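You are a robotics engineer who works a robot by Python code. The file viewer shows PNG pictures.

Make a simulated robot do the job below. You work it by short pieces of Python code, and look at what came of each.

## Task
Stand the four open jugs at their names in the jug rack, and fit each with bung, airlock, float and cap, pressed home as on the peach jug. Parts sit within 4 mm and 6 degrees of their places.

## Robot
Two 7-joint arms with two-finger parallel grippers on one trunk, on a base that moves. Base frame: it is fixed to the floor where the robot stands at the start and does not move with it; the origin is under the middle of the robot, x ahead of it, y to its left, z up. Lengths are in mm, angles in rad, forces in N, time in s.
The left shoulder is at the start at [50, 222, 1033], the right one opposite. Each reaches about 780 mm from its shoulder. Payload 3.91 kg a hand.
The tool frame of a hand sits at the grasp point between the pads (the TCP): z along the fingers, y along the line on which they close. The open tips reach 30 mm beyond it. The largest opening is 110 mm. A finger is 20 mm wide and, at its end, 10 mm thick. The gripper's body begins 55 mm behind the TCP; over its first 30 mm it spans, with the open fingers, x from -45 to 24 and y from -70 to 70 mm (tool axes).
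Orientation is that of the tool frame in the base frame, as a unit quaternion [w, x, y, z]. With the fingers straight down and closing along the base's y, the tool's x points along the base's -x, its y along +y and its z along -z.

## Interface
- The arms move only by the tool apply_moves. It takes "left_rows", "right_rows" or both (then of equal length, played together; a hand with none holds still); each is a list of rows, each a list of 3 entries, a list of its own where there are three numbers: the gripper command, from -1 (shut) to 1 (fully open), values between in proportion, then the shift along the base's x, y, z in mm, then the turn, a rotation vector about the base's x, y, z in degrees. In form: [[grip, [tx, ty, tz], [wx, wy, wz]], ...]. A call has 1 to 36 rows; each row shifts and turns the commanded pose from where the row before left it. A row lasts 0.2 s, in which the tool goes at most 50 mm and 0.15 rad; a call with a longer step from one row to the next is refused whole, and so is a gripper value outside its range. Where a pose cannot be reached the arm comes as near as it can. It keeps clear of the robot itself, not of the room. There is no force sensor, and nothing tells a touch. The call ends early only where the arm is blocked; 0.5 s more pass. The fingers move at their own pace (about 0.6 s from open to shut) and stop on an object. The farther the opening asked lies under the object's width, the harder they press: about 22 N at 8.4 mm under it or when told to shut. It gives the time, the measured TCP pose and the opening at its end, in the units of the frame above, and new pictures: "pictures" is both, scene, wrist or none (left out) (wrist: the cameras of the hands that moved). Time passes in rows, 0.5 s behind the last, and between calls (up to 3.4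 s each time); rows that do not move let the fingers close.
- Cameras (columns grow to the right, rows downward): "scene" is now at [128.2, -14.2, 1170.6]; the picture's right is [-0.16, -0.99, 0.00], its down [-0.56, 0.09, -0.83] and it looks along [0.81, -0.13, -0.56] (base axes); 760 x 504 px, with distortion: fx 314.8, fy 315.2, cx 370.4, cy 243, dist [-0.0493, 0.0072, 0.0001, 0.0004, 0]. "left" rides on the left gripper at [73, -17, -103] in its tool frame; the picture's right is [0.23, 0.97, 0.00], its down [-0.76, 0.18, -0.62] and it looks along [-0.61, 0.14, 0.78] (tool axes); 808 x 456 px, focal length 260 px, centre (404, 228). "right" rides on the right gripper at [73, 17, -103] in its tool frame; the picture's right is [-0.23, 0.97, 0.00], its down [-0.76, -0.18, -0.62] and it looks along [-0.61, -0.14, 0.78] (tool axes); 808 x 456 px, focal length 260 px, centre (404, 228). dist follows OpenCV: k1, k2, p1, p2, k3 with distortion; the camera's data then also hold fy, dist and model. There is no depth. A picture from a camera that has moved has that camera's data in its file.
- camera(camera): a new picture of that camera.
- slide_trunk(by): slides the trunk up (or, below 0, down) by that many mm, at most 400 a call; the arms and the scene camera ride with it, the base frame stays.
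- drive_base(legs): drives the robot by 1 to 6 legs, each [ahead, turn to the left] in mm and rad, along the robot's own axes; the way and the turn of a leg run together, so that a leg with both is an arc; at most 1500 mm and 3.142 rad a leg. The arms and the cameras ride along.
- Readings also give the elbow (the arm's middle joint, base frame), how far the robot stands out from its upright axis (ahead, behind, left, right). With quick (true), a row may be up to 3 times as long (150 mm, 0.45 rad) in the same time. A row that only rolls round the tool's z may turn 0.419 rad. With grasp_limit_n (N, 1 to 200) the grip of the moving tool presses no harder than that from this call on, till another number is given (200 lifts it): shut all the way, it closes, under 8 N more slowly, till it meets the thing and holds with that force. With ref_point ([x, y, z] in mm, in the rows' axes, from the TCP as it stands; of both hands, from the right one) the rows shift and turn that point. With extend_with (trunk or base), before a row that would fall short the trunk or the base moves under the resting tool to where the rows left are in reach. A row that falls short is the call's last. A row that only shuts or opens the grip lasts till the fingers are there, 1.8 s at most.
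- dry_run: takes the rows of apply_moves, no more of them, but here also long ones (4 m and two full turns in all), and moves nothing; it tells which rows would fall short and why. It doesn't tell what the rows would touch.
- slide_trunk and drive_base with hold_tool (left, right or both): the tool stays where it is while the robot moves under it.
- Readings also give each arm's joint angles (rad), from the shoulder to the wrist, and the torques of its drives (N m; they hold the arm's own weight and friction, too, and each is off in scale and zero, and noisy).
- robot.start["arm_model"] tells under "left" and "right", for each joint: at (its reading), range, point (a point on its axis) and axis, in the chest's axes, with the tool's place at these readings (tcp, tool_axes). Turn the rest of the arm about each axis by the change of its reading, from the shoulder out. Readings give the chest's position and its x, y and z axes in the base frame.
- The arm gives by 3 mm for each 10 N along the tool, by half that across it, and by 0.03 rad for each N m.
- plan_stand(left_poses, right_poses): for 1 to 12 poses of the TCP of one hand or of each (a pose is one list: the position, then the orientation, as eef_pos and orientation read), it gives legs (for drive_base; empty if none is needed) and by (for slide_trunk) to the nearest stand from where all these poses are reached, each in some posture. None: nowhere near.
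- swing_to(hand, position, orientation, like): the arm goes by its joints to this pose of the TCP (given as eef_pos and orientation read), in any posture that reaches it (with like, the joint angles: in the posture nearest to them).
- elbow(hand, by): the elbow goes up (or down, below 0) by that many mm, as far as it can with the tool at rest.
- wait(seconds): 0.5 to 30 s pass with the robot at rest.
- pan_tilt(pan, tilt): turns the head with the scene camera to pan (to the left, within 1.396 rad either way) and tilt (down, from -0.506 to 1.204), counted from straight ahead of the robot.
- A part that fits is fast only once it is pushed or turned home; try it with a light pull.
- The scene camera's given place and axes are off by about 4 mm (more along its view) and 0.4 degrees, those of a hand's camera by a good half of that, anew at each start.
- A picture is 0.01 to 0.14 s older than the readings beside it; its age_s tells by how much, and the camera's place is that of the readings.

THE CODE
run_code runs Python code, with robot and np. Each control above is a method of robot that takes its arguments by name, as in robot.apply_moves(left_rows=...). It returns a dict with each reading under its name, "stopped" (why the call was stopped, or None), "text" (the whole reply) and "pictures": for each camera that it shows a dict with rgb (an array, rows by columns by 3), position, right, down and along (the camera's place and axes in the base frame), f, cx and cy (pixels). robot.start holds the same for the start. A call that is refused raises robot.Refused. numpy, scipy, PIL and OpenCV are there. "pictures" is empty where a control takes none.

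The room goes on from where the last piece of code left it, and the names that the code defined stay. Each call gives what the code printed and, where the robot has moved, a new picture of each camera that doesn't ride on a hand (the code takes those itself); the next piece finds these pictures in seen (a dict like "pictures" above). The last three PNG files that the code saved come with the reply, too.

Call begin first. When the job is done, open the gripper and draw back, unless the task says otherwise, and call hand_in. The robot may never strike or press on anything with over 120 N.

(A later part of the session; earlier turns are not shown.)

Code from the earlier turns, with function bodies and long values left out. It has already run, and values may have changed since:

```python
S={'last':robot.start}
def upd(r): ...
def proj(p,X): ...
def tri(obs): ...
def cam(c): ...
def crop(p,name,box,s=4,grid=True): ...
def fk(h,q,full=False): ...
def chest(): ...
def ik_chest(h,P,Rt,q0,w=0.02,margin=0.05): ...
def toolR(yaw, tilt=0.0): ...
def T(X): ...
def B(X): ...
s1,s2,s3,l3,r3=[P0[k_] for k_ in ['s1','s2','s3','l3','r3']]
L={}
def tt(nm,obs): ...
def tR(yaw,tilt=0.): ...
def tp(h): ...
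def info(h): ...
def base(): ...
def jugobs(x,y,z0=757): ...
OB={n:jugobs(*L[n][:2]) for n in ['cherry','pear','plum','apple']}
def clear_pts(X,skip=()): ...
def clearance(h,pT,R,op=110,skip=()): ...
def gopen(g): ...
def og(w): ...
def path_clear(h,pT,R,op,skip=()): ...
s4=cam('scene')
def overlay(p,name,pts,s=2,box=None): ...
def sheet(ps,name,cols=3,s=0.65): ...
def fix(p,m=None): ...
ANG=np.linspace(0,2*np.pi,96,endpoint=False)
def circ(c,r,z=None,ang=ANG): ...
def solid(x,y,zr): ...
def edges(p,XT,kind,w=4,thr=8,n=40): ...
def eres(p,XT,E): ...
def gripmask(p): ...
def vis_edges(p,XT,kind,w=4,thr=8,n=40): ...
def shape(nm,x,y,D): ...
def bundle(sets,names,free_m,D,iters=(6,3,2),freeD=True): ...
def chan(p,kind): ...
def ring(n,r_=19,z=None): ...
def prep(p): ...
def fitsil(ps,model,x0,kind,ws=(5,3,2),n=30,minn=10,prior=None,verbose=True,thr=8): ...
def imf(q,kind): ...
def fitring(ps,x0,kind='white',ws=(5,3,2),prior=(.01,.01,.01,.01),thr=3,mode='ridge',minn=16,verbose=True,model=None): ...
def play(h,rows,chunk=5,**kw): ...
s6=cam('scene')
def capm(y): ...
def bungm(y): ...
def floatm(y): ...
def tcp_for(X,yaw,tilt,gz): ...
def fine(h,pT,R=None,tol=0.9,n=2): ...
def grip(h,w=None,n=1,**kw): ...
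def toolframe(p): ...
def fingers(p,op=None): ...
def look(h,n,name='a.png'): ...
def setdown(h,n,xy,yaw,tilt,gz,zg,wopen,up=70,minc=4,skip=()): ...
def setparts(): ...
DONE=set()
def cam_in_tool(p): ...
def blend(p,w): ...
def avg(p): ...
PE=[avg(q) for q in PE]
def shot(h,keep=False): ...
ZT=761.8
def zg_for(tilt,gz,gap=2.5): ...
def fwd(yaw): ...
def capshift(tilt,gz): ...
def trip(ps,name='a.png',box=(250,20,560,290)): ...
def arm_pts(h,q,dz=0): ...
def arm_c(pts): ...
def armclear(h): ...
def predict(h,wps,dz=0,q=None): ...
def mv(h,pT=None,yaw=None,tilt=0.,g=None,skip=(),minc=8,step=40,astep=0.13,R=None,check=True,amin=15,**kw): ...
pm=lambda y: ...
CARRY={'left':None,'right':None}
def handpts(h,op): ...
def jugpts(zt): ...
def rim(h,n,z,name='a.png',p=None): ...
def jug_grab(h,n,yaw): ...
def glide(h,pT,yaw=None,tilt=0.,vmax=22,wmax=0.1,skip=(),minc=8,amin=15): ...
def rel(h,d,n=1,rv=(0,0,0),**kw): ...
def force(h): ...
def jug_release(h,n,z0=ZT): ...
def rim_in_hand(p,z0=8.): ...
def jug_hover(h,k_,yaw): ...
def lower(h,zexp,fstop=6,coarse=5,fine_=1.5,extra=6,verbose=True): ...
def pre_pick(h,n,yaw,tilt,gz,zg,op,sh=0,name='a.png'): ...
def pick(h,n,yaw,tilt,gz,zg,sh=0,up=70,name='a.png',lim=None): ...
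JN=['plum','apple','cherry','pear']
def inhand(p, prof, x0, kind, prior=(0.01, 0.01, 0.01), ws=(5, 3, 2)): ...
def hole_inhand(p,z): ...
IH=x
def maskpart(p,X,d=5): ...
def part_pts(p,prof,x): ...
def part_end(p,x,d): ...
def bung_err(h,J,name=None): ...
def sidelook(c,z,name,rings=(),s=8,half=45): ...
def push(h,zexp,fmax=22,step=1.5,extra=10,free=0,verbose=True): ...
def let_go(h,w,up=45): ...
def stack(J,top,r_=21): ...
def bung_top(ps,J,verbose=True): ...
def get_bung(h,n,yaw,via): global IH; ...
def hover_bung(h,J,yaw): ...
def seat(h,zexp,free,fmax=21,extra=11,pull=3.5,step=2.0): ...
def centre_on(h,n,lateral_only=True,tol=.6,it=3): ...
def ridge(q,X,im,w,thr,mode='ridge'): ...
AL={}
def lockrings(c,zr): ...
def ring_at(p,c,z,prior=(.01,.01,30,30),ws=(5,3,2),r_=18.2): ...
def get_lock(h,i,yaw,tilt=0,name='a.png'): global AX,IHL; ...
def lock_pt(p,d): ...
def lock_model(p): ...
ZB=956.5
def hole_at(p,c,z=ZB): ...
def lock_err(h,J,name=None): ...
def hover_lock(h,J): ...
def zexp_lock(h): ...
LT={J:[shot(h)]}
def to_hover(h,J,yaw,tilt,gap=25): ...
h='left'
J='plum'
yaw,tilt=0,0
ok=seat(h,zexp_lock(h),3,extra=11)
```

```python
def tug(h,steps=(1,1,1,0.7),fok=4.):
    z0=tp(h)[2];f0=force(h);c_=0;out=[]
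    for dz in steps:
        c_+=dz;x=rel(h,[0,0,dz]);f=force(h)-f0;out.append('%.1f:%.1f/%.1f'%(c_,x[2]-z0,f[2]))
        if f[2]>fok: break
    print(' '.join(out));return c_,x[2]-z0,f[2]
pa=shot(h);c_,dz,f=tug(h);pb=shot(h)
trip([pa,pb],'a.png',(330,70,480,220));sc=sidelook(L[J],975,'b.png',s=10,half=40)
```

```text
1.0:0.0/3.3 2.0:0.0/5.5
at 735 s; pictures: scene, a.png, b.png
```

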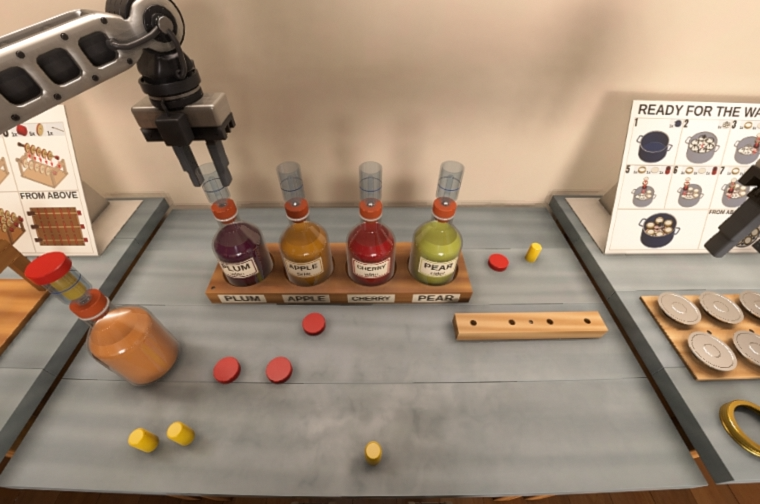

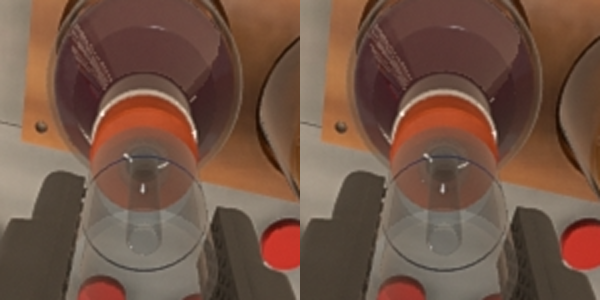

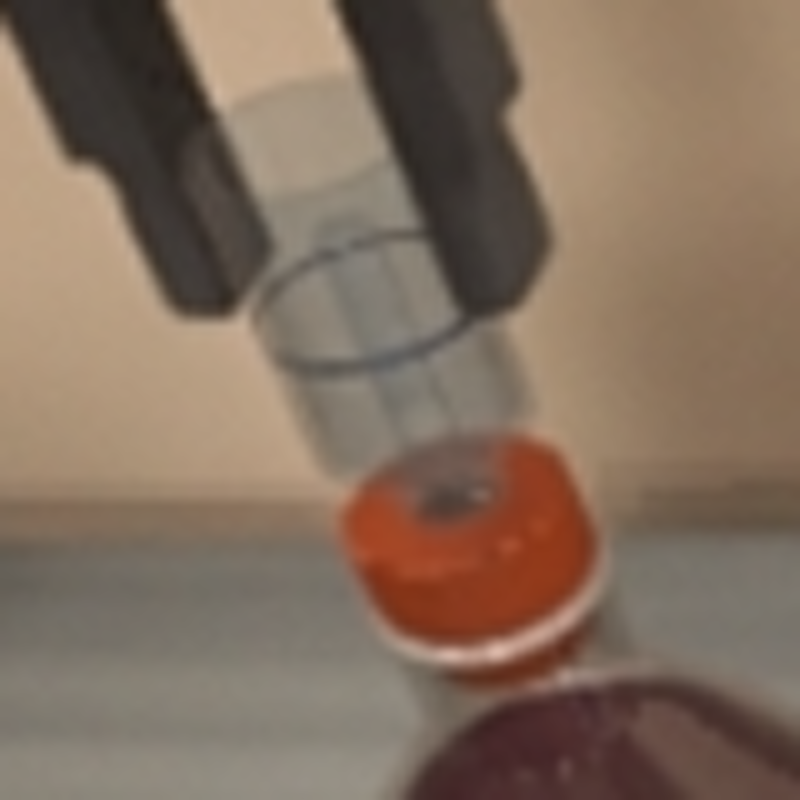

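```python
f0=force(h);rel(h,[0,0,-12],5);print(force(h)-f0);rel(h,[0,0,9.5],4);print(force(h)-f0)
let_go(h,54,50);stack(J,1030);LT[J]=[shot(h)]
upd(robot.elbow(hand=h,by=80))
LV=[]
for p_,y_ in[((350,160,1085),0),((330,160,1085),-50),((350,30,1085),-10),((320,60,1085),50)]:
    mv('left',p_,y_,0);LV.append(shot('left'))
mv('left',(220,180,1060),0,0)
sl=cam('scene');LV.append(sl)
for J in JN:
    print(J,end=' ');x=fitring(LV+LT[J],[*L[J][:2],996,18.2],'blue',mode='thin',ws=(4,3,2),thr=4,minn=10,prior=(.01,.01,.01,30));AL[J]=x[:3];print('   vs neck',x[:2]-L[J][:2])
print('peach',end=' ');fitring(PE[3:]+[s1,s4,s6,sl],[185.3,352.7,985,18.2],'blue',mode='thin',ws=(3,2,2),thr=4,minn=10,prior=(.01,.01,.01,30))
crop(sl,'a.png',(180,130,500,310),5,False);sheet([q['rgb'][0:290,150:690].astype(np.uint8) for q in LV[:4]],'b.png',2,1.5)
```

```text
[  3.5  -3.2 -22.1]
[ 2.3 -1.  -5.1]
plum [370.76, 221.34, 997.75, 17.92] views 5 n 153 med 0.67
   vs neck [ 0.7 -0.8]
apple [370.52, 97.44, 996.86, 18.19] views 6 n 143 med 0.4
   vs neck [-0.8  0.4]
cherry [368.63, -28.27, 996.6, 18.2] views 5 n 136 med 0.23
   vs neck [-0.4  0.2]
pear [370.62, -153.12, 997.25, 18.2] views 4 n 138 med 0.38
   vs neck [ 0.  -0.6]
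peach [185.67, 353.24, 986.17, 17.84] views 7 n 168 med 0.34
at 751 s; pictures: scene, a.png, b.png
```

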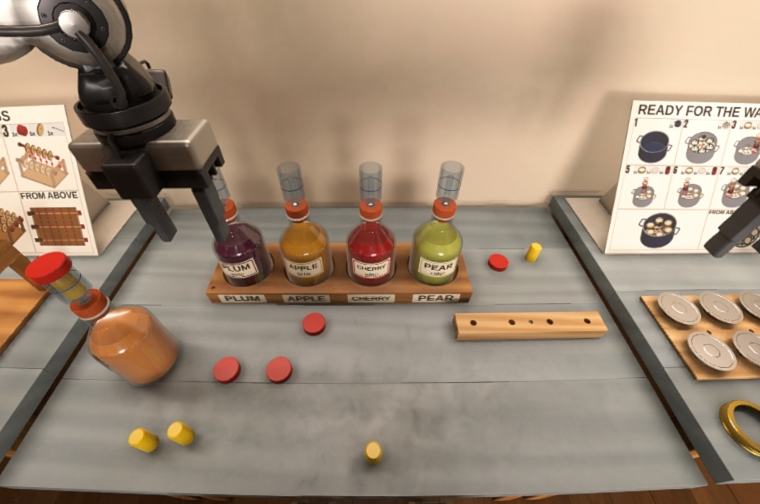

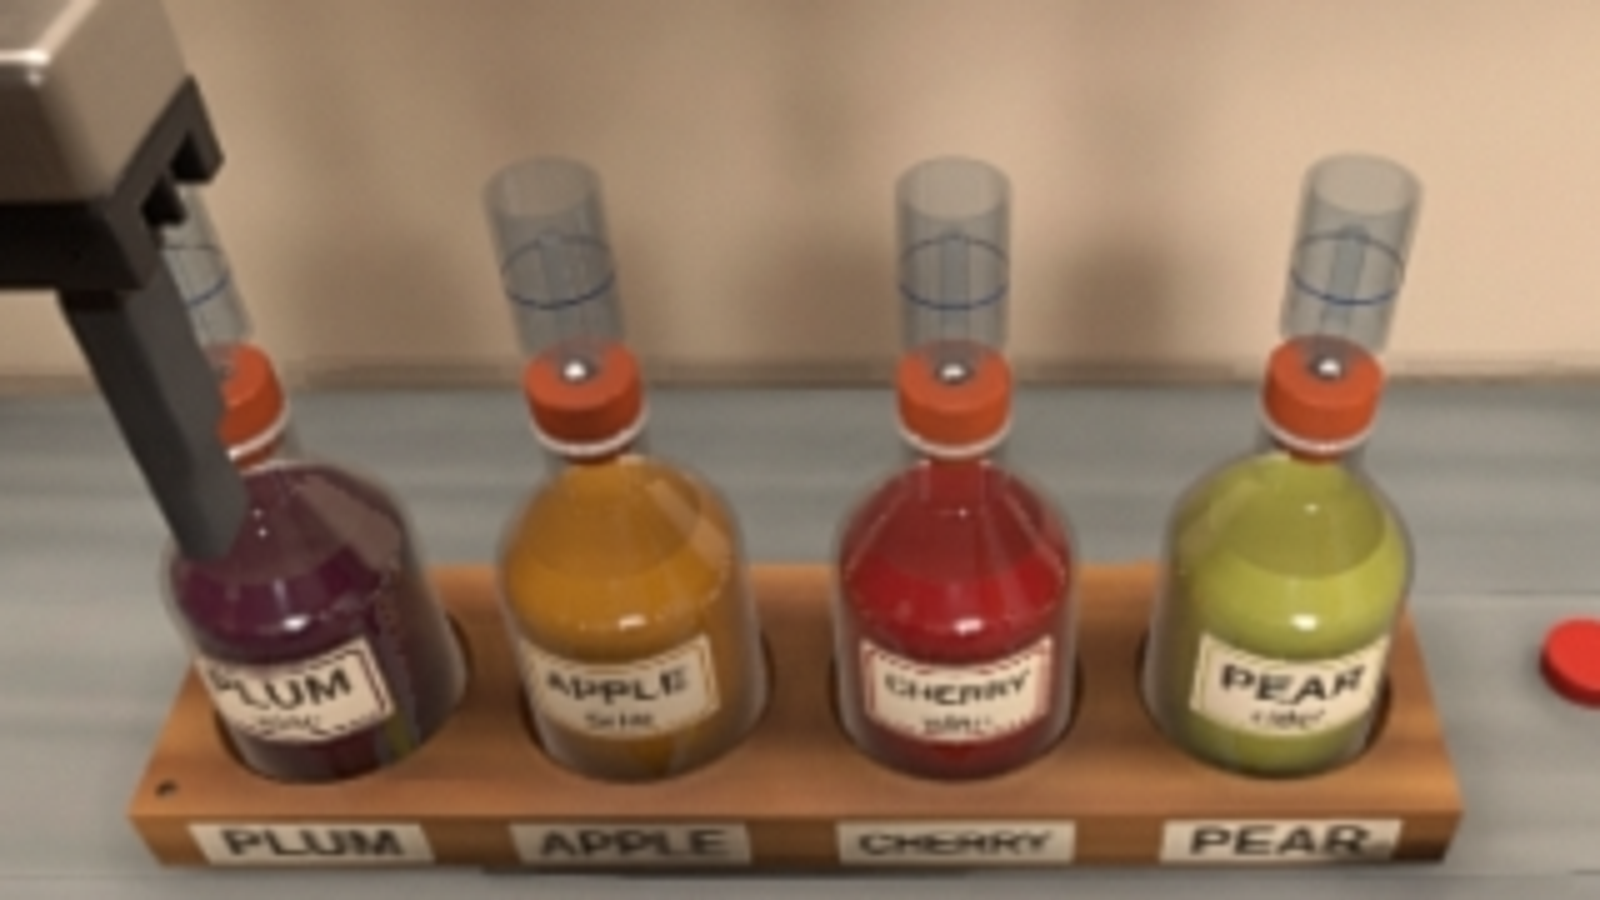

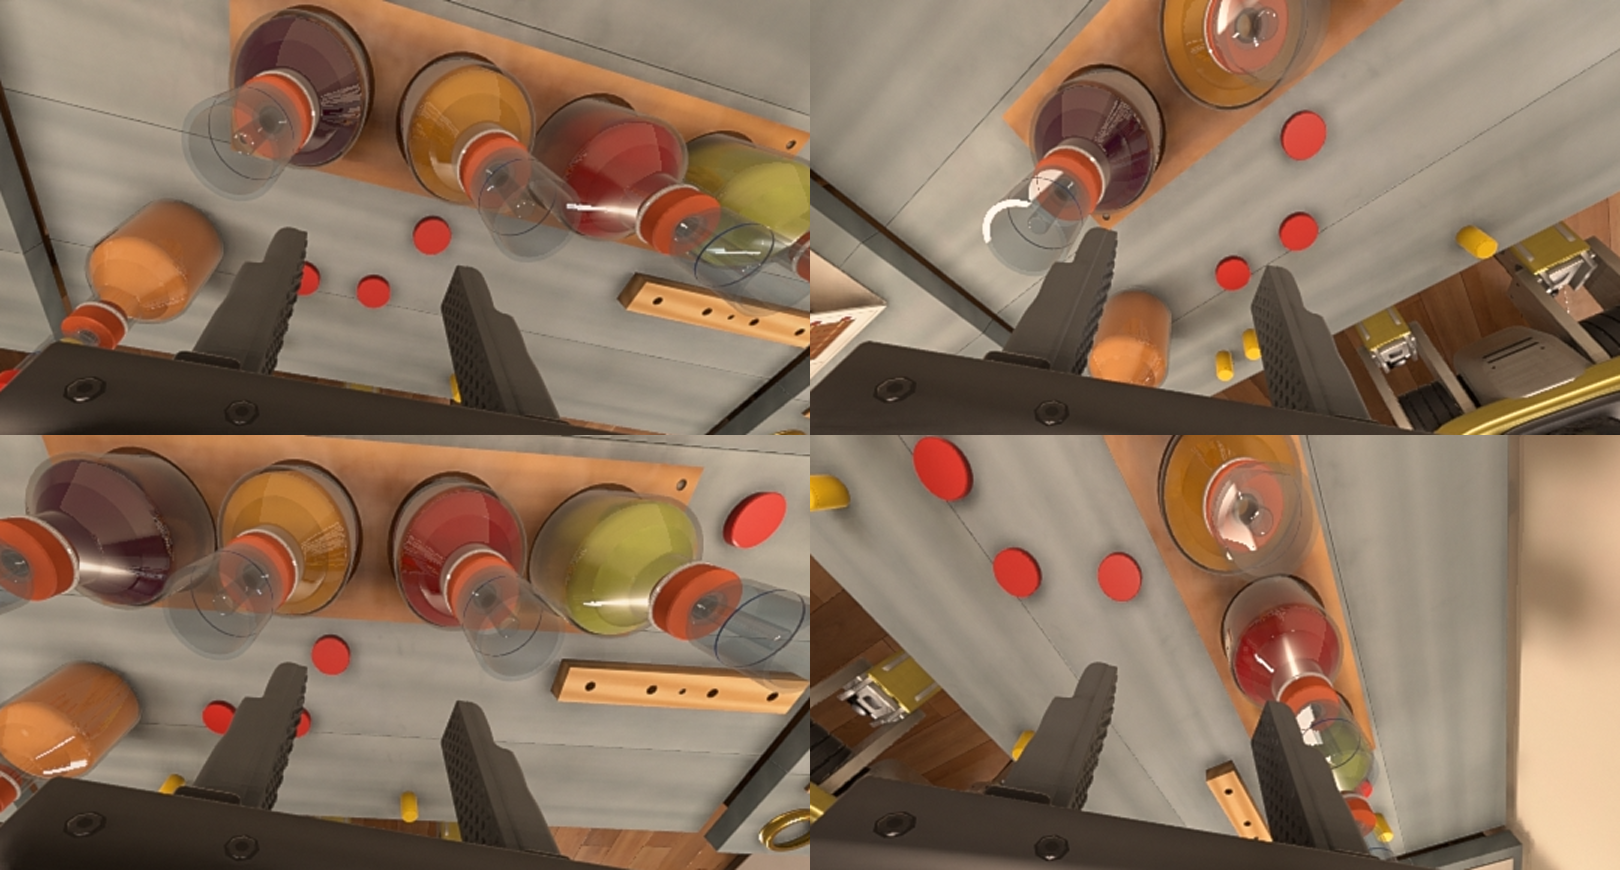

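```python
upd(robot.slide_trunk(by=50));info('left');info('right')
FP=[(0,11),(37.5,11)]
def get_float(h,n,yaw,via,name='b.png'):
    global IH
    zt=ZT+37.5-8+30
    for v in via: mv(h,v,yaw,0,g=og(40))
    tg=np.r_[L[n][:2],zt];print(clearance(h,tg,tR(yaw,0),40,skip=('table',n)))
    mv(h,tg+[0,0,30],yaw,0,skip=(n,));look(h,n,None);tg=np.r_[L[n][:2],zt]
    mv(h,tg,yaw,0,step=15,skip=(n,));fine(h,tg,tR(yaw,0),tol=1,n=1)
    p1=centre_on(h,n,False);print('open',grip(h,grasp_limit_n=6));p2=shot(h);OB.pop(n);DONE.add(n)
    rel(h,[0,0,25],3);p3=shot(h);zz=toolframe(p2)[0][2]-ZT-37.5
    xs=[inhand(q,FP,[0,0,zz],'yel',prior=(.01,.01,1))[0] for q in(p2,p3)];IH=np.mean(xs,0);print('in hand',xs,zz)
    trip([p1,p2,p3],name,(330,70,480,220))
    assert 19<S['last'][h+'_opening']<24
    CARRY[h]=circ((0,0),11,IH[2]+38,ANG[::12])
h='left';n='floatL2'
get_float(h,n,-70,[(160,200,980),(90,230,890)])
```

```text
left T [ 218.9  178.1 1109.6] yaw -0.3 tilt 0.2 roll -0.0 open 54.0 j [2.304, 0.853, -2.149, 2.042, -1.157, 1.384, 1.007] elb [  51.4  405.1 1345.3] chest z 1213.7 t 752.2
right T [ 198.7 -468.6 1099.3] yaw -0.2 tilt 0.2 roll -0.4 open 54.2 j [2.164, 1.503, -1.941, 1.843, -1.47, 1.77, 0.346] elb [ -72.8 -547.4 1228.7] chest z 1213.7 t 752.2
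(np.float64(29.769042730882745), 'peach')
floatL2 seen [ 69.8 247.9] shift [ 1.1 -0.2]
  centre [-1.71, -0.91, 0.0]
  centre [-1.02, -0.28, 0.0]
  centre [0.18, -0.46, 0.0]
open 22.7
in hand [array([ 1. , -0.1, 20.8]), array([ 0.6, -0.1, 21.6])] 21.781296060036766
at 762 s; pictures: scene, b.png
```

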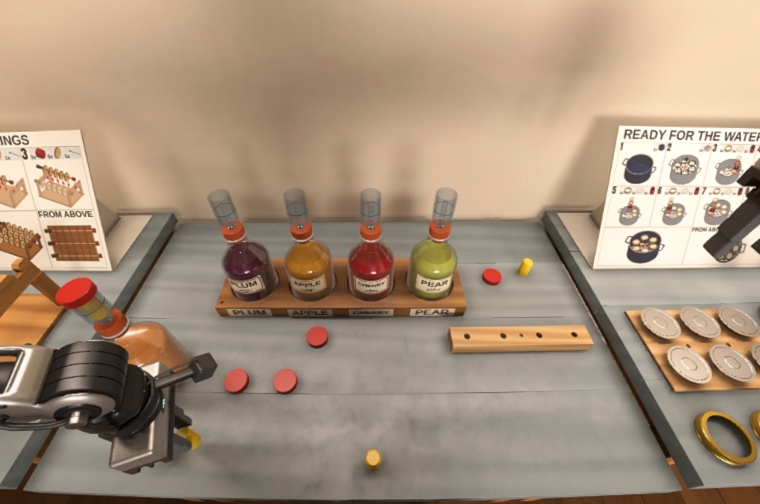

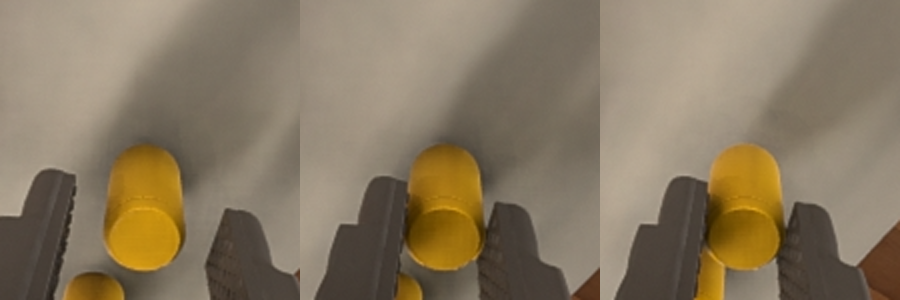

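```python
ZL=997.
def lock_target(p,J,prof):
    q=maskpart(p,part_pts(p,prof,IH),5)
    t=ring_at(q,AL[J],ZL,ws=(3,2,1.5))
    tb=fitsil([q],lambda y:solid(y[0],y[1],[(ZB+.5,18.7),(ZB-15.5,18.7)]),L[J][:2],'red',ws=(4,3,2),n=80,verbose=False,minn=6)
    return t[:2],tb
def part_err(h,J,prof,name=None):
    p=shot(h);t,tb=lock_target(p,J,prof);b=part_end(p,IH,prof[-1][0])
    tt=t if np.linalg.norm(t-tb)<1.8 else tb
    e=(tt*.7+tb*.3)-b[:2];print('ring',t,'bung',tb,'end',b,'e',e.round(2).tolist())
    if name: overlay(fix(p),name,[circ(t,18.2,ZL)[::4],circ(t,18,ZL+31)[::4],part_pts(p,prof,IH)[::8]],6,(340,70,470,220))
    return e,b[2]
def hover_part(h,J,yaw,prof,gap=4,tol=.7):
    tg=np.r_[AL[J][:2],ZL+31+IH[2]+prof[-1][0]+25]
    mv(h,tg,yaw,0);fine(h,tg,tR(yaw,0),tol=2);info(h)
    p=shot(h);print('in hand now',inhand(p,prof,IH,'yel' if prof is FP else 'red',prior=(.01,.01,1))[0],IH)
    e,zb=part_err(h,J,prof);rel(h,[*e,ZL+31+14-zb],3)
    e,zb=part_err(h,J,prof);rel(h,[*(e*.8),ZL+31+gap-zb],3)
    for i in range(4):
        e,zb=part_err(h,J,prof,'a.png')
        if np.linalg.norm(e)<tol or i==3: break
        rel(h,[*(e*.7),0])
    sidelook(AL[J],1020,'b.png',s=10,half=40);return e,zb
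J='apple'
mv(h,(120,190,930),-50,0);mv(h,(230,120,1115),-10,0)
e,zb=hover_part(h,J,0,FP)
```

```text
left T [ 370.5   96.6 1111.4] yaw -0.2 tilt 0.0 roll 0.1 open 22.7 j [1.742, 0.422, -1.574, 1.262, -1.44, 1.677, 0.845] elb [ 167.9  298.7 1267.9] chest z 1219.4 t 767.4
in hand now [ 1.1 -0.2 21.3] [ 0.8 -0.1 21.2]
ring [371.5  96.4] bung [371.2  96.5] end [ 371.3   96.  1053. ] e [0.12, 0.46]
ring [371.9  97.6] bung [371.6  97.7] end [ 370.9   97.3 1041. ] e [0.94, 0.35]
ring [370.5  96.9] bung [370.3  97.1] end [ 370.5   97.7 1033.4] e [-0.02, -0.75]
ring [371.2  97. ] bung [371.  97.] end [ 370.7   97.1 1033.3] e [0.44, -0.07]
at 770 s; pictures: scene, a.png, b.png
```

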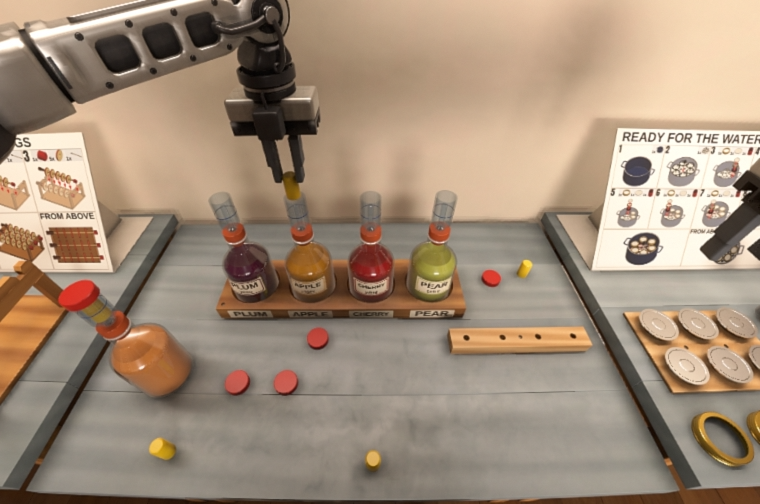

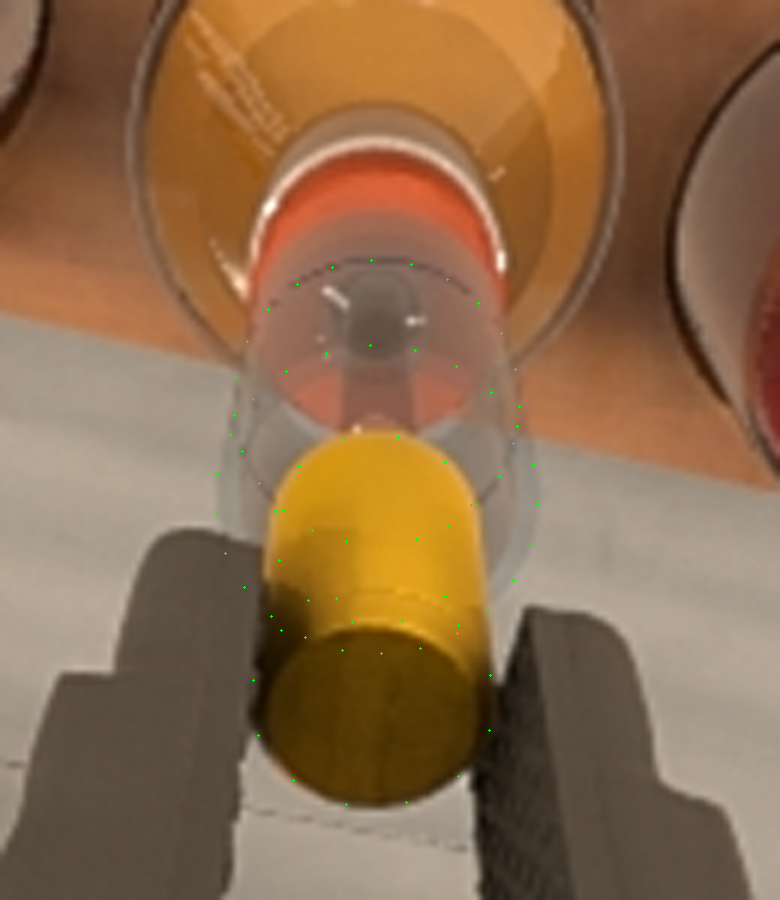

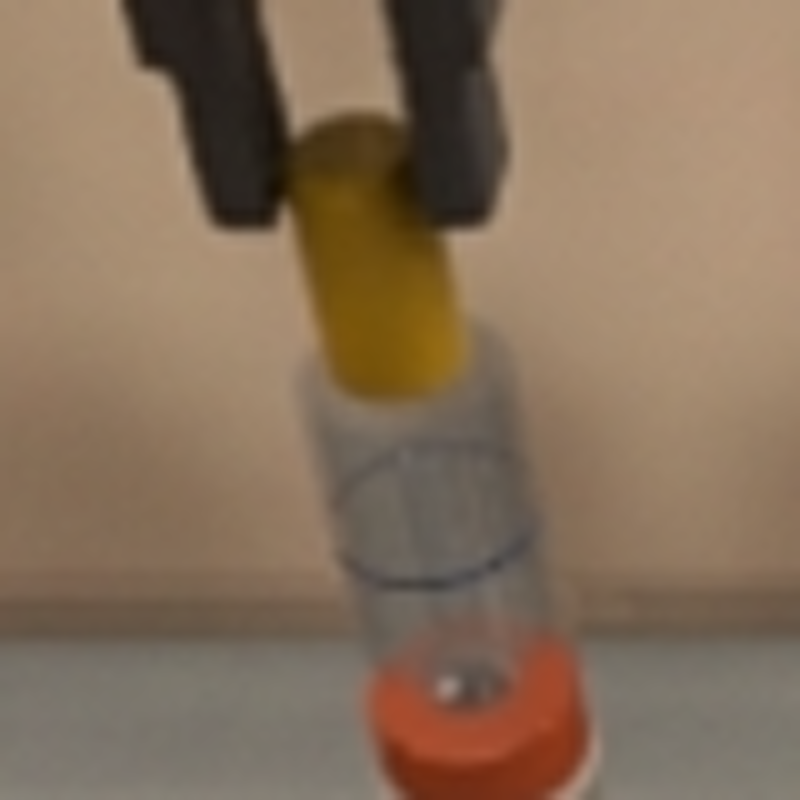

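```python
def drop_float(h,J):
    f0=force(h);p=shot(h);z=toolframe(p)[0][2];d=ZL+31+30+3-z
    for k_ in range(4):
        rel(h,[0,0,d/4],2);f=force(h)-f0
        if f[2]<-4.5: print('resistance',f,tp(h));return None
    for i in range(3):
        e,zb=part_err(h,J,FP)
        if np.linalg.norm(e)<.8: break
        rel(h,[*(e*.7),0])
    pa=shot(h);print('tips over rim',toolframe(pa)[0][2]-30-ZL-31,'in hand',inhand(pa,FP,IH,'yel',prior=(.01,.01,1))[0])
    grip(h,27);grip(h,40);CARRY[h]=None;pb=shot(h);rel(h,[0,0,25],3);pc_=shot(h);sc=sidelook(AL[J],1000,'b.png',s=10,half=40)
    trip([pa,pb,pc_],'a.png',(330,70,480,220))
    x=fitsil([pb,pc_,sc],lambda y:solid(y[0],y[1],[(y[2],11),(y[2]+37.5,11)]),[*AL[J][:2],974],'yel',ws=(5,3,2),n=60,thr=4);print('float off axis',x[:2]-AL[J][:2],'bottom under ring',ZL-x[2])
    return x
x=drop_float(h,J)
```

```text
ring [372.4  96.7] bung [372.3  96.8] end [ 371.7   96.9 1000.8] e [0.7, -0.15]
tips over rim 1.5216600935627866 in hand [ 0.8 -0.1 21.6]
[370.76, 97.26, 973.27] views 3 n 183 med 0.32
float off axis [ 0.2 -0.2] bottom under ring 23.73050505988408
at 775 s; pictures: scene, b.png, a.png
```

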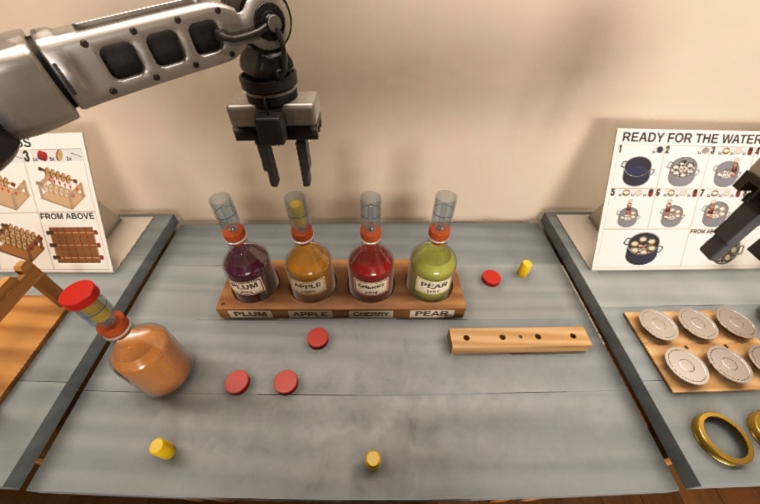

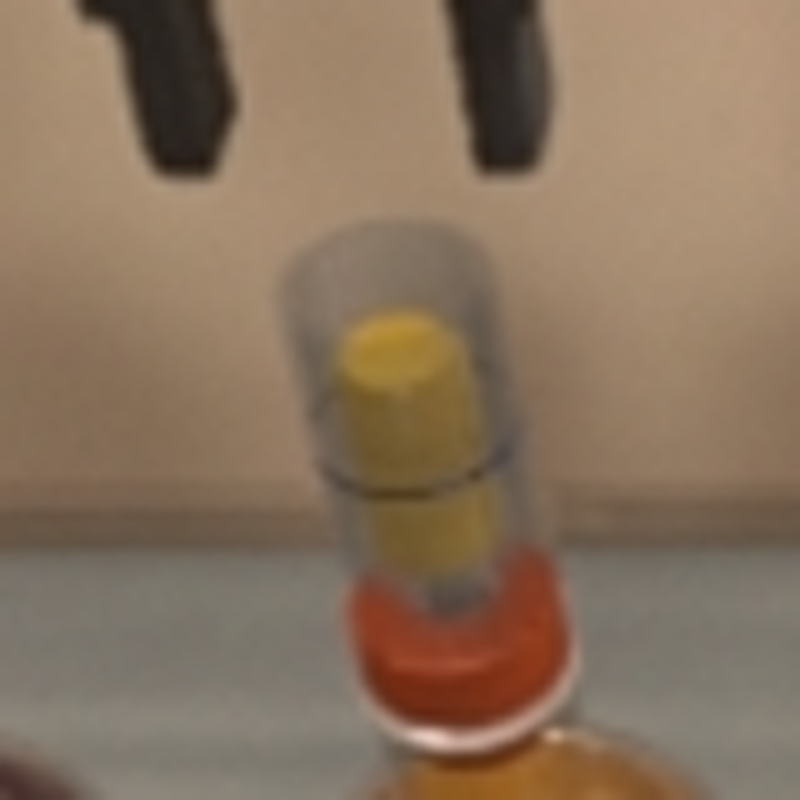

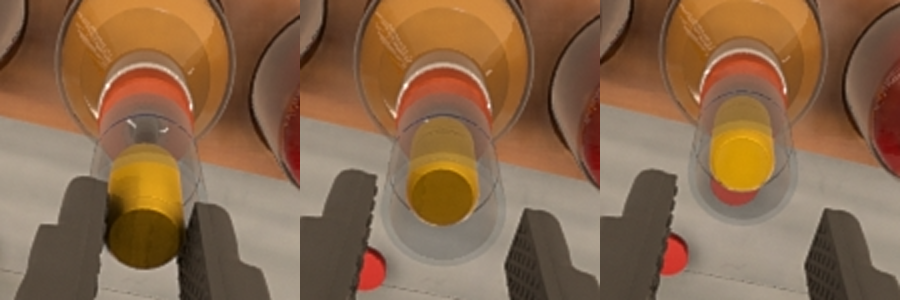

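```python
mv(h,(230,130,1090),-20,0)
n='floatL1';J='plum'
get_float(h,n,-75,[(140,200,980),(75,270,890)],'c.png')
mv(h,(85,250,900),-70,0);mv(h,(130,190,950),-50,0);mv(h,(230,190,1115),-10,0)
e,zb=hover_part(h,J,0,FP)
assert np.linalg.norm(e)<1.5
x=drop_float(h,J)
```

```text
(np.float64(19.76238281074187), 'peach')
floatL1 seen [ 58.7 299. ] shift [ 0.  -0.6]
  centre [0.09, -0.68, 0.0]
  centre [0.15, -0.48, 0.0]
open 22.9
in hand [array([ 0.8, -0.2, 20.7]), array([ 0.5, -0.2, 21.2])] 21.618232037621738
left T [ 371.4  222.  1110.7] yaw 0.2 tilt -0.0 roll -0.1 open 22.8 j [1.698, 0.696, -1.496, 1.311, -1.517, 1.747, 0.625] elb [ 128.3  367.9 1251.3] chest z 1217.4 t 791.5
in hand now [ 0.6 -0.2 21.3] [ 0.7 -0.2 20.9]
ring [371.3 221.3] bung [371.1 221.5] end [ 372.   221.8 1053. ] e [-0.72, -0.49]
ring [371.2 221.5] bung [371.  221.6] end [ 371.4  221.3 1042.4] e [-0.27, 0.2]
ring [370.4 221.6] bung [370.2 221.7] end [ 370.2  221.4 1030.3] e [0.17, 0.22]
ring [370.7 222.9] bung [370.5 222.9] end [ 370.1  222.3 1003.1] e [0.46, 0.65]
ring [370.5 222.3] bung [370.4 222.2] end [ 370.2  222.4 1003. ] e [0.32, -0.14]
tips over rim 3.379610363303982 in hand [ 0.3 -0.1 21.8]
[369.64, 222.41, 973.29] views 3 n 183 med 0.21
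float off axis [-1.1  1.1] bottom under ring 23.714406956417065
at 799 s; pictures: scene, c.png, b.png, a.png
```

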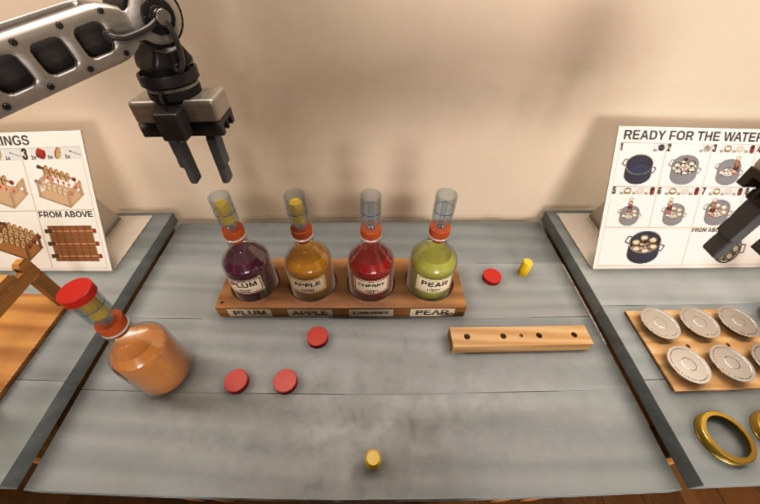

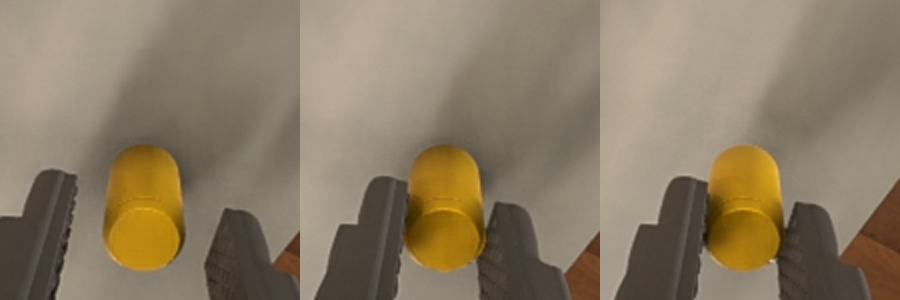

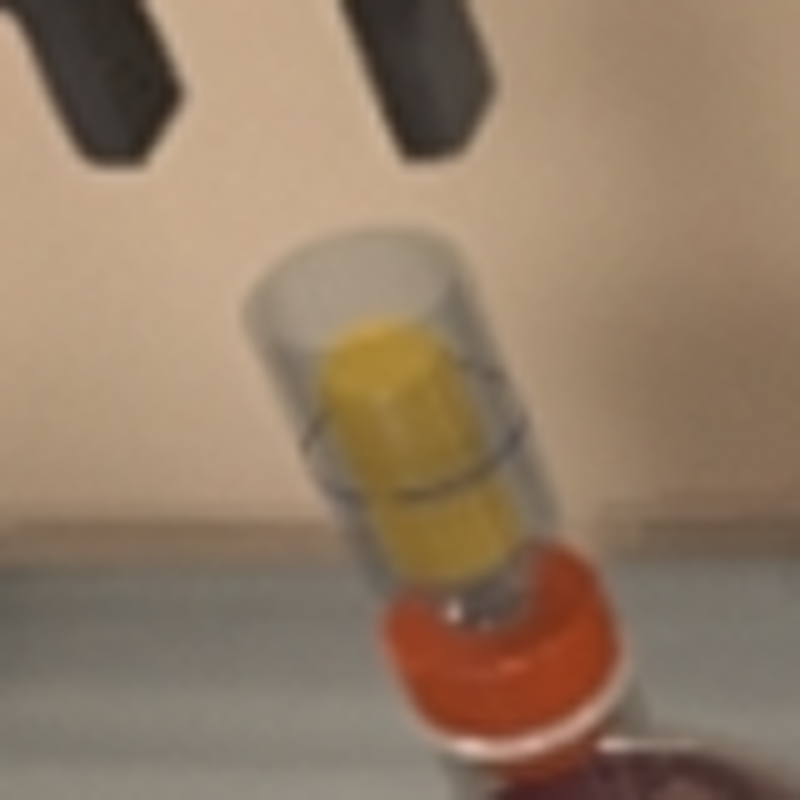

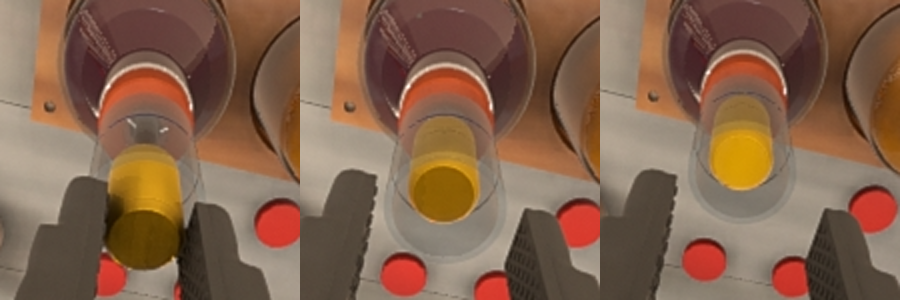

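```python
mv(h,(240,150,1090),-20,0)
n='floatM';J='cherry'
get_float(h,n,-30,[(170,30,980),(80,-20,880)],'c.png');info(h)
mv(h,(150,-20,930),-25,0);mv(h,(230,-20,1115),-15,0)
e,zb=hover_part(h,J,-10,FP)
assert np.linalg.norm(e)<1.5
x=drop_float(h,J)
```

```text
(np.float64(142.28190678768706), 'cap2')
floatM seen [ 47.5 -30.6] shift [-0.2 -0.9]
  centre [-0.07, 1.26, 0.0]
  centre [0.1, 0.56, 0.0]
open 21.7
in hand [array([ 0.7, -0.5, 20.1]), array([ 0.6, -0.4, 20.3])] 22.096247181123772
left T [ 47.6 -31.7 844.2] yaw -30.1 tilt -0.2 roll 0.3 open 21.7 j [1.141, 0.188, -1.925, 2.084, -2.152, 1.428, 1.489] elb [ 154.6  232.5 1084.6] chest z 1214.3 t 808.8
left T [ 368.6  -28.7 1108.9] yaw -10.0 tilt -0.0 roll -0.1 open 21.7 j [1.679, 0.052, -1.447, 0.993, -1.552, 1.738, 0.775] elb [ 186.6  190.1 1251.4] chest z 1215.2 t 813.9
in hand now [ 0.7 -0.4 20.3] [ 0.6 -0.5 20.2]
ring [369.5 -27.7] bung [369.3 -27.8] end [ 368.7  -28.3 1051.5] e [0.7, 0.5]
ring [369.2 -27.8] bung [369.  -27.8] end [ 369.   -26.7 1042.6] e [0.22, -1.12]
ring [369.9 -28.3] bung [369.7 -28.4] end [ 369.6  -27.9 1032.8] e [0.3, -0.41]
ring [368.9 -27.8] bung [368.8 -27.8] end [ 368.4  -27.7 1002.7] e [0.48, -0.13]
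tips over rim 2.367372245821116 in hand [ 0.5 -0.4 20.5]
[368.17, -27.6, 973.48] views 3 n 183 med 0.28
float off axis [-0.5  0.7] bottom under ring 23.519765633612792
at 821 s; pictures: scene, c.png, b.png, a.png
```

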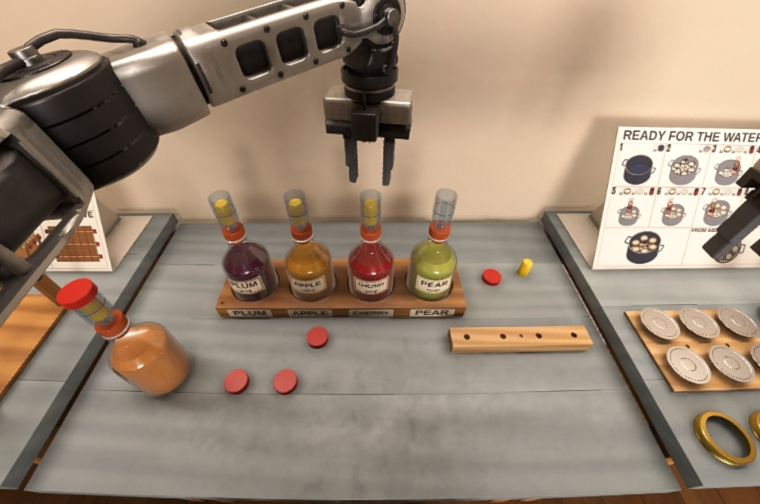

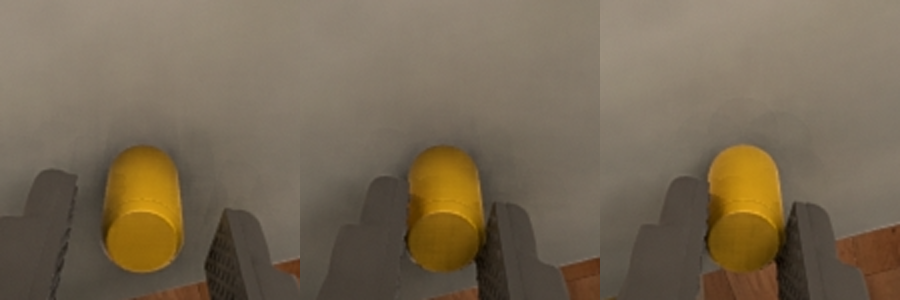

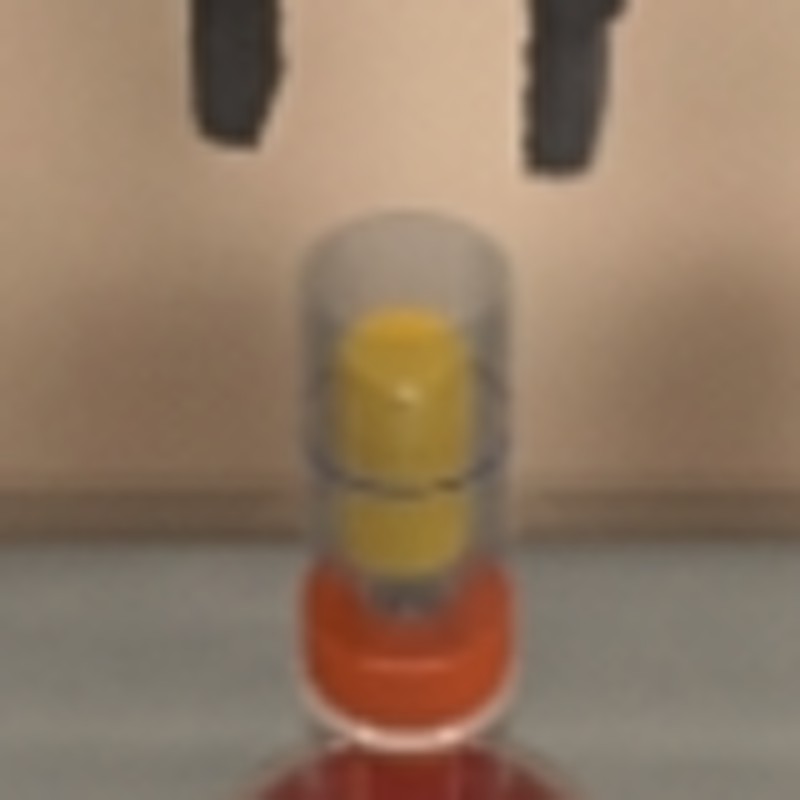

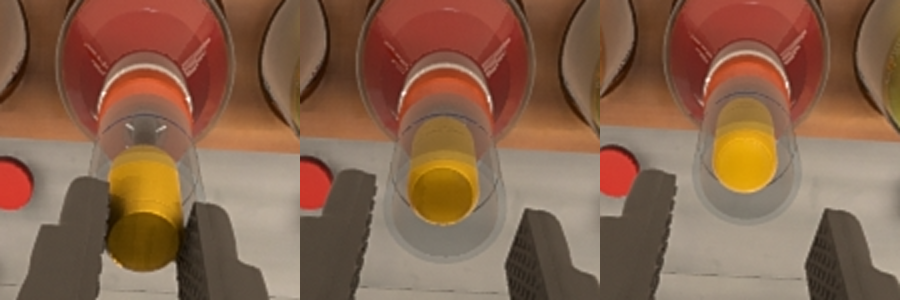

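```python
mv(h,(280,100,1130),-5,0);mv(h,(240,220,1150),0,0);upd(robot.elbow(hand=h,by=60))
upd(robot.slide_trunk(by=-50))
h='right';n='floatB';J='pear'
get_float(h,n,10,[(330,-390,1000),(405,-385,900)],'c.png');info(h)
mv(h,(380,-350,950),10,0);mv(h,(350,-290,1112),10,0)
e,zb=hover_part(h,J,10,FP)
assert np.linalg.norm(e)<1.5
x=drop_float(h,J)
```

```text
(np.float64(35.461986196262664), 'capB')
floatB seen [ 419.4 -384.6] shift [-0.   0.3]
  centre [-0.22, -1.58, 0.0]
  centre [-0.59, -0.32, 0.0]
  centre [1.21, 1.04, 0.0]
open 22.5
in hand [array([ 0.4,  0.2, 23. ]), array([ 0.3,  0.2, 23.3])] 23.628316412209074
right T [ 419.5 -383.   847. ] yaw 10.3 tilt -0.2 roll 0.2 open 22.5 j [1.436, 0.586, -1.868, 0.728, -1.367, 1.244, -0.052] elb [ 147.5 -399.1 1125.1] chest z 1166.5 t 835.3
right T [ 370.6 -152.5 1112.5] yaw 9.7 tilt -0.1 roll -0.1 open 22.5 j [1.943, 0.382, -1.754, 1.182, -1.236, 1.667, 0.616] elb [ 153.3 -341.4 1267.5] chest z 1169.4 t 839.6
in hand now [ 0.3  0.2 23.2] [ 0.3  0.2 23.1]
ring [ 370.6 -152.3] bung [ 370.7 -152.1] end [ 370.9 -153.1 1051.8] e [-0.27, 0.89]
ring [ 371.2 -152.3] bung [ 371.4 -152.2] end [ 371.9 -152.  1042.4] e [-0.58, -0.22]
ring [ 370.7 -153. ] bung [ 370.8 -152.8] end [ 371.5 -153.4 1030.8] e [-0.8, 0.46]
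ring [ 370.5 -152. ] bung [ 370.7 -151.9] end [ 370.7 -151.8 1031.9] e [-0.23, -0.23]
ring [ 370.3 -152.8] bung [ 370.6 -152.7] end [ 371.5 -152.7 1000.4] e [-1.05, -0.04]
ring [ 370.4 -152.7] bung [ 370.5 -152.6] end [ 370.2 -152.   998.9] e [0.28, -0.71]
tips over rim 1.5714460834185502 in hand [ 0.4  0.2 23. ]
[370.34, -151.54, 973.08] views 3 n 181 med 0.43
float off axis [-0.3  1.6] bottom under ring 23.922691763703938
at 848 s; pictures: scene, c.png, b.png, a.png
```

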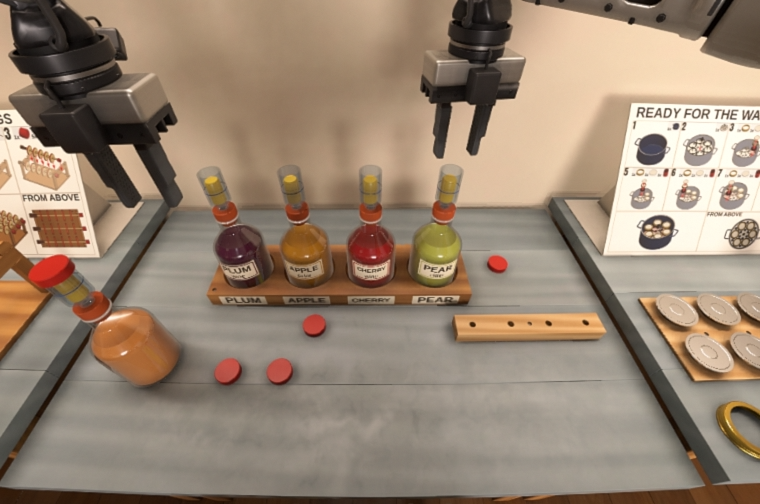

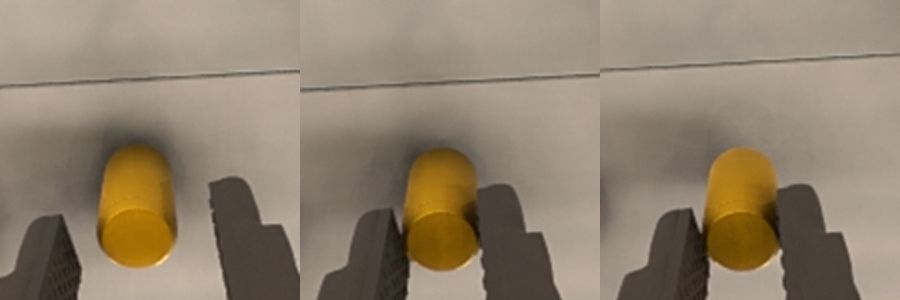

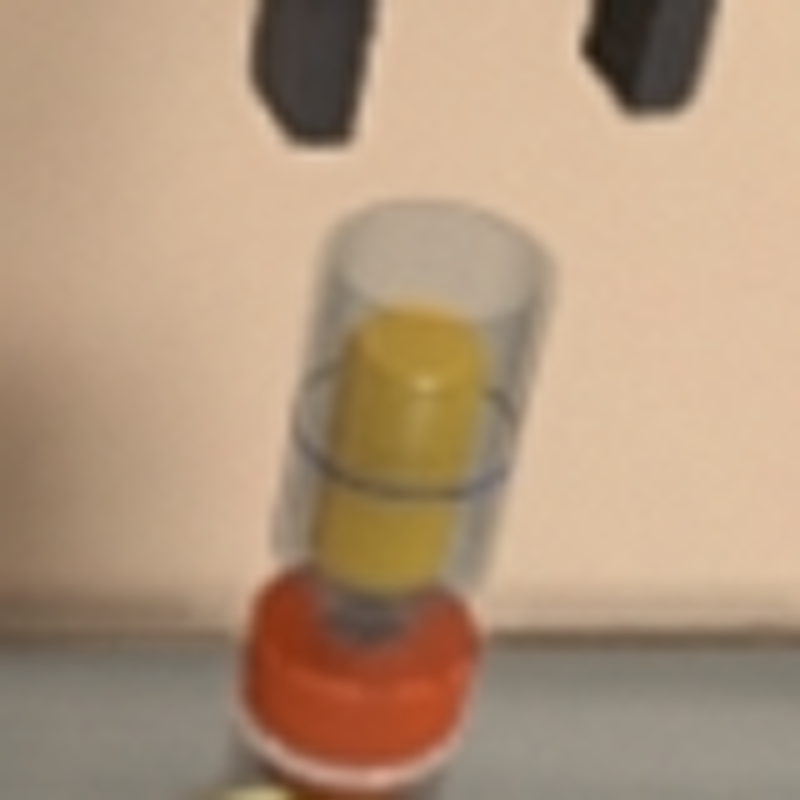

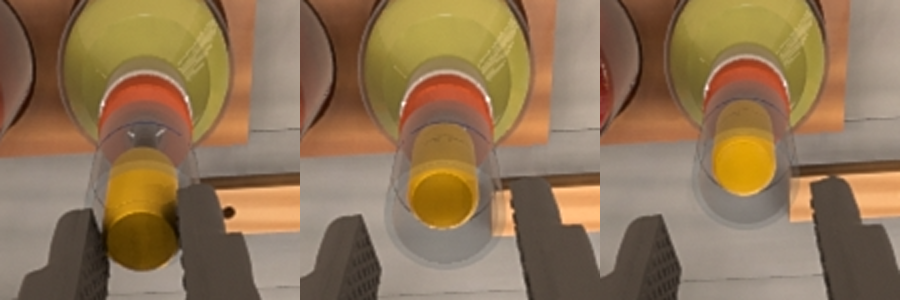

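```python
CP=[(0,20.6),(11.3,20.6)]
def get_cap(h,n,yaw,via,name='c.png'):
    global IH
    zt=ZT+2.5+30
    for v in via: mv(h,v,yaw,0,g=og(58),grasp_limit_n=200)
    tg=np.r_[L[n][:2],zt];print(clearance(h,tg,tR(yaw,0),58,skip=('table',n)))
    mv(h,tg+[0,0,25],yaw,0,skip=(n,));look(h,n,None);tg=np.r_[L[n][:2],zt]
    mv(h,tg+[0,0,6],yaw,0,step=12,skip=(n,),minc=3);fine(h,tg+[0,0,6],tR(yaw,0),tol=1,n=1)
    p0=centre_on(h,n,False,tol=.8);z=toolframe(p0)[0][2];f0=force(h);rel(h,[0,0,zt-z],2);print('force',force(h)-f0)
    p1=shot(h);print('open',grip(h,n=2,grasp_limit_n=200));p2=shot(h);OB.pop(n);DONE.add(n)
    rel(h,[0,0,25],3);p3=shot(h);zz=toolframe(p2)[0][2]-ZT-11.3
    xs=[inhand(q,CP,[0,0,zz],'red',prior=(.01,.01,1))[0] for q in(p1,p2,p3)];IH=np.mean(xs[1:],0);print('in hand',xs,zz)
    trip([p1,p2,p3],name,(330,70,480,220))
    assert 38<S['last'][h+'_opening']<44
    CARRY[h]=circ((0,0),21,IH[2]+12,ANG[::12])
n='capB';J='pear'
mv(h,(350,-300,1100),5,0)
get_cap(h,n,5,[(390,-315,900)]);info(h)
mv(h,(360,-310,1090),10,0)
e,zb=hover_part(h,J,10,CP,gap=4,tol=.45)
```

```text
(np.float64(30.8979173580949), 'rack')
capB seen [ 403.6 -306. ] shift [ 0.6 -0.4]
  centre [0.91, 1.07, 0.0]
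  centre [0.21, 0.07, 0.0]
force [-0.7 -0.9  0.8]
open 41.5
in hand [array([ 0.4,  0.2, 22.4]), array([ 0.4,  0.1, 21.9]), array([ 0.8,  0.2, 21.6])] 21.621418888379207
right T [ 404.7 -306.2  820.3] yaw 4.9 tilt 0.0 roll 0.1 open 41.5 j [1.395, 0.55, -1.855, 0.935, -1.468, 1.18, 0.304] elb [ 149.9 -391.  1119. ] chest z 1169.6 t 856.4
right T [ 369.8 -153.5 1087.1] yaw 10.1 tilt -0.0 roll -0.1 open 41.5 j [1.841, 0.414, -1.663, 1.239, -1.342, 1.669, 0.651] elb [ 163.  -350.5 1241.1] chest z 1169.6 t 861.4
in hand now [ 0.4  0.2 22.2] [ 0.6  0.2 21.8]
ring [ 371.3 -152. ] bung [ 371.3 -151.8] end [ 370.7 -153.9 1052.8] e [0.57, 2.0]
ring [ 370.5 -151.9] bung [ 370.4 -152. ] end [ 370.6 -152.8 1042.2] e [-0.14, 0.89]
ring [ 371.4 -152.3] bung [ 371.1 -152.4] end [ 371.8 -152.9 1031.4] e [-0.5, 0.57]
ring [ 371.1 -152.4] bung [ 370.9 -152.4] end [ 371.9 -152.8 1031.2] e [-0.92, 0.41]
ring [ 369.9 -152.1] bung [ 369.7 -152.1] end [ 370.2 -151.8 1031.9] e [-0.31, -0.27]
at 864 s; pictures: scene, c.png, a.png, b.png
```

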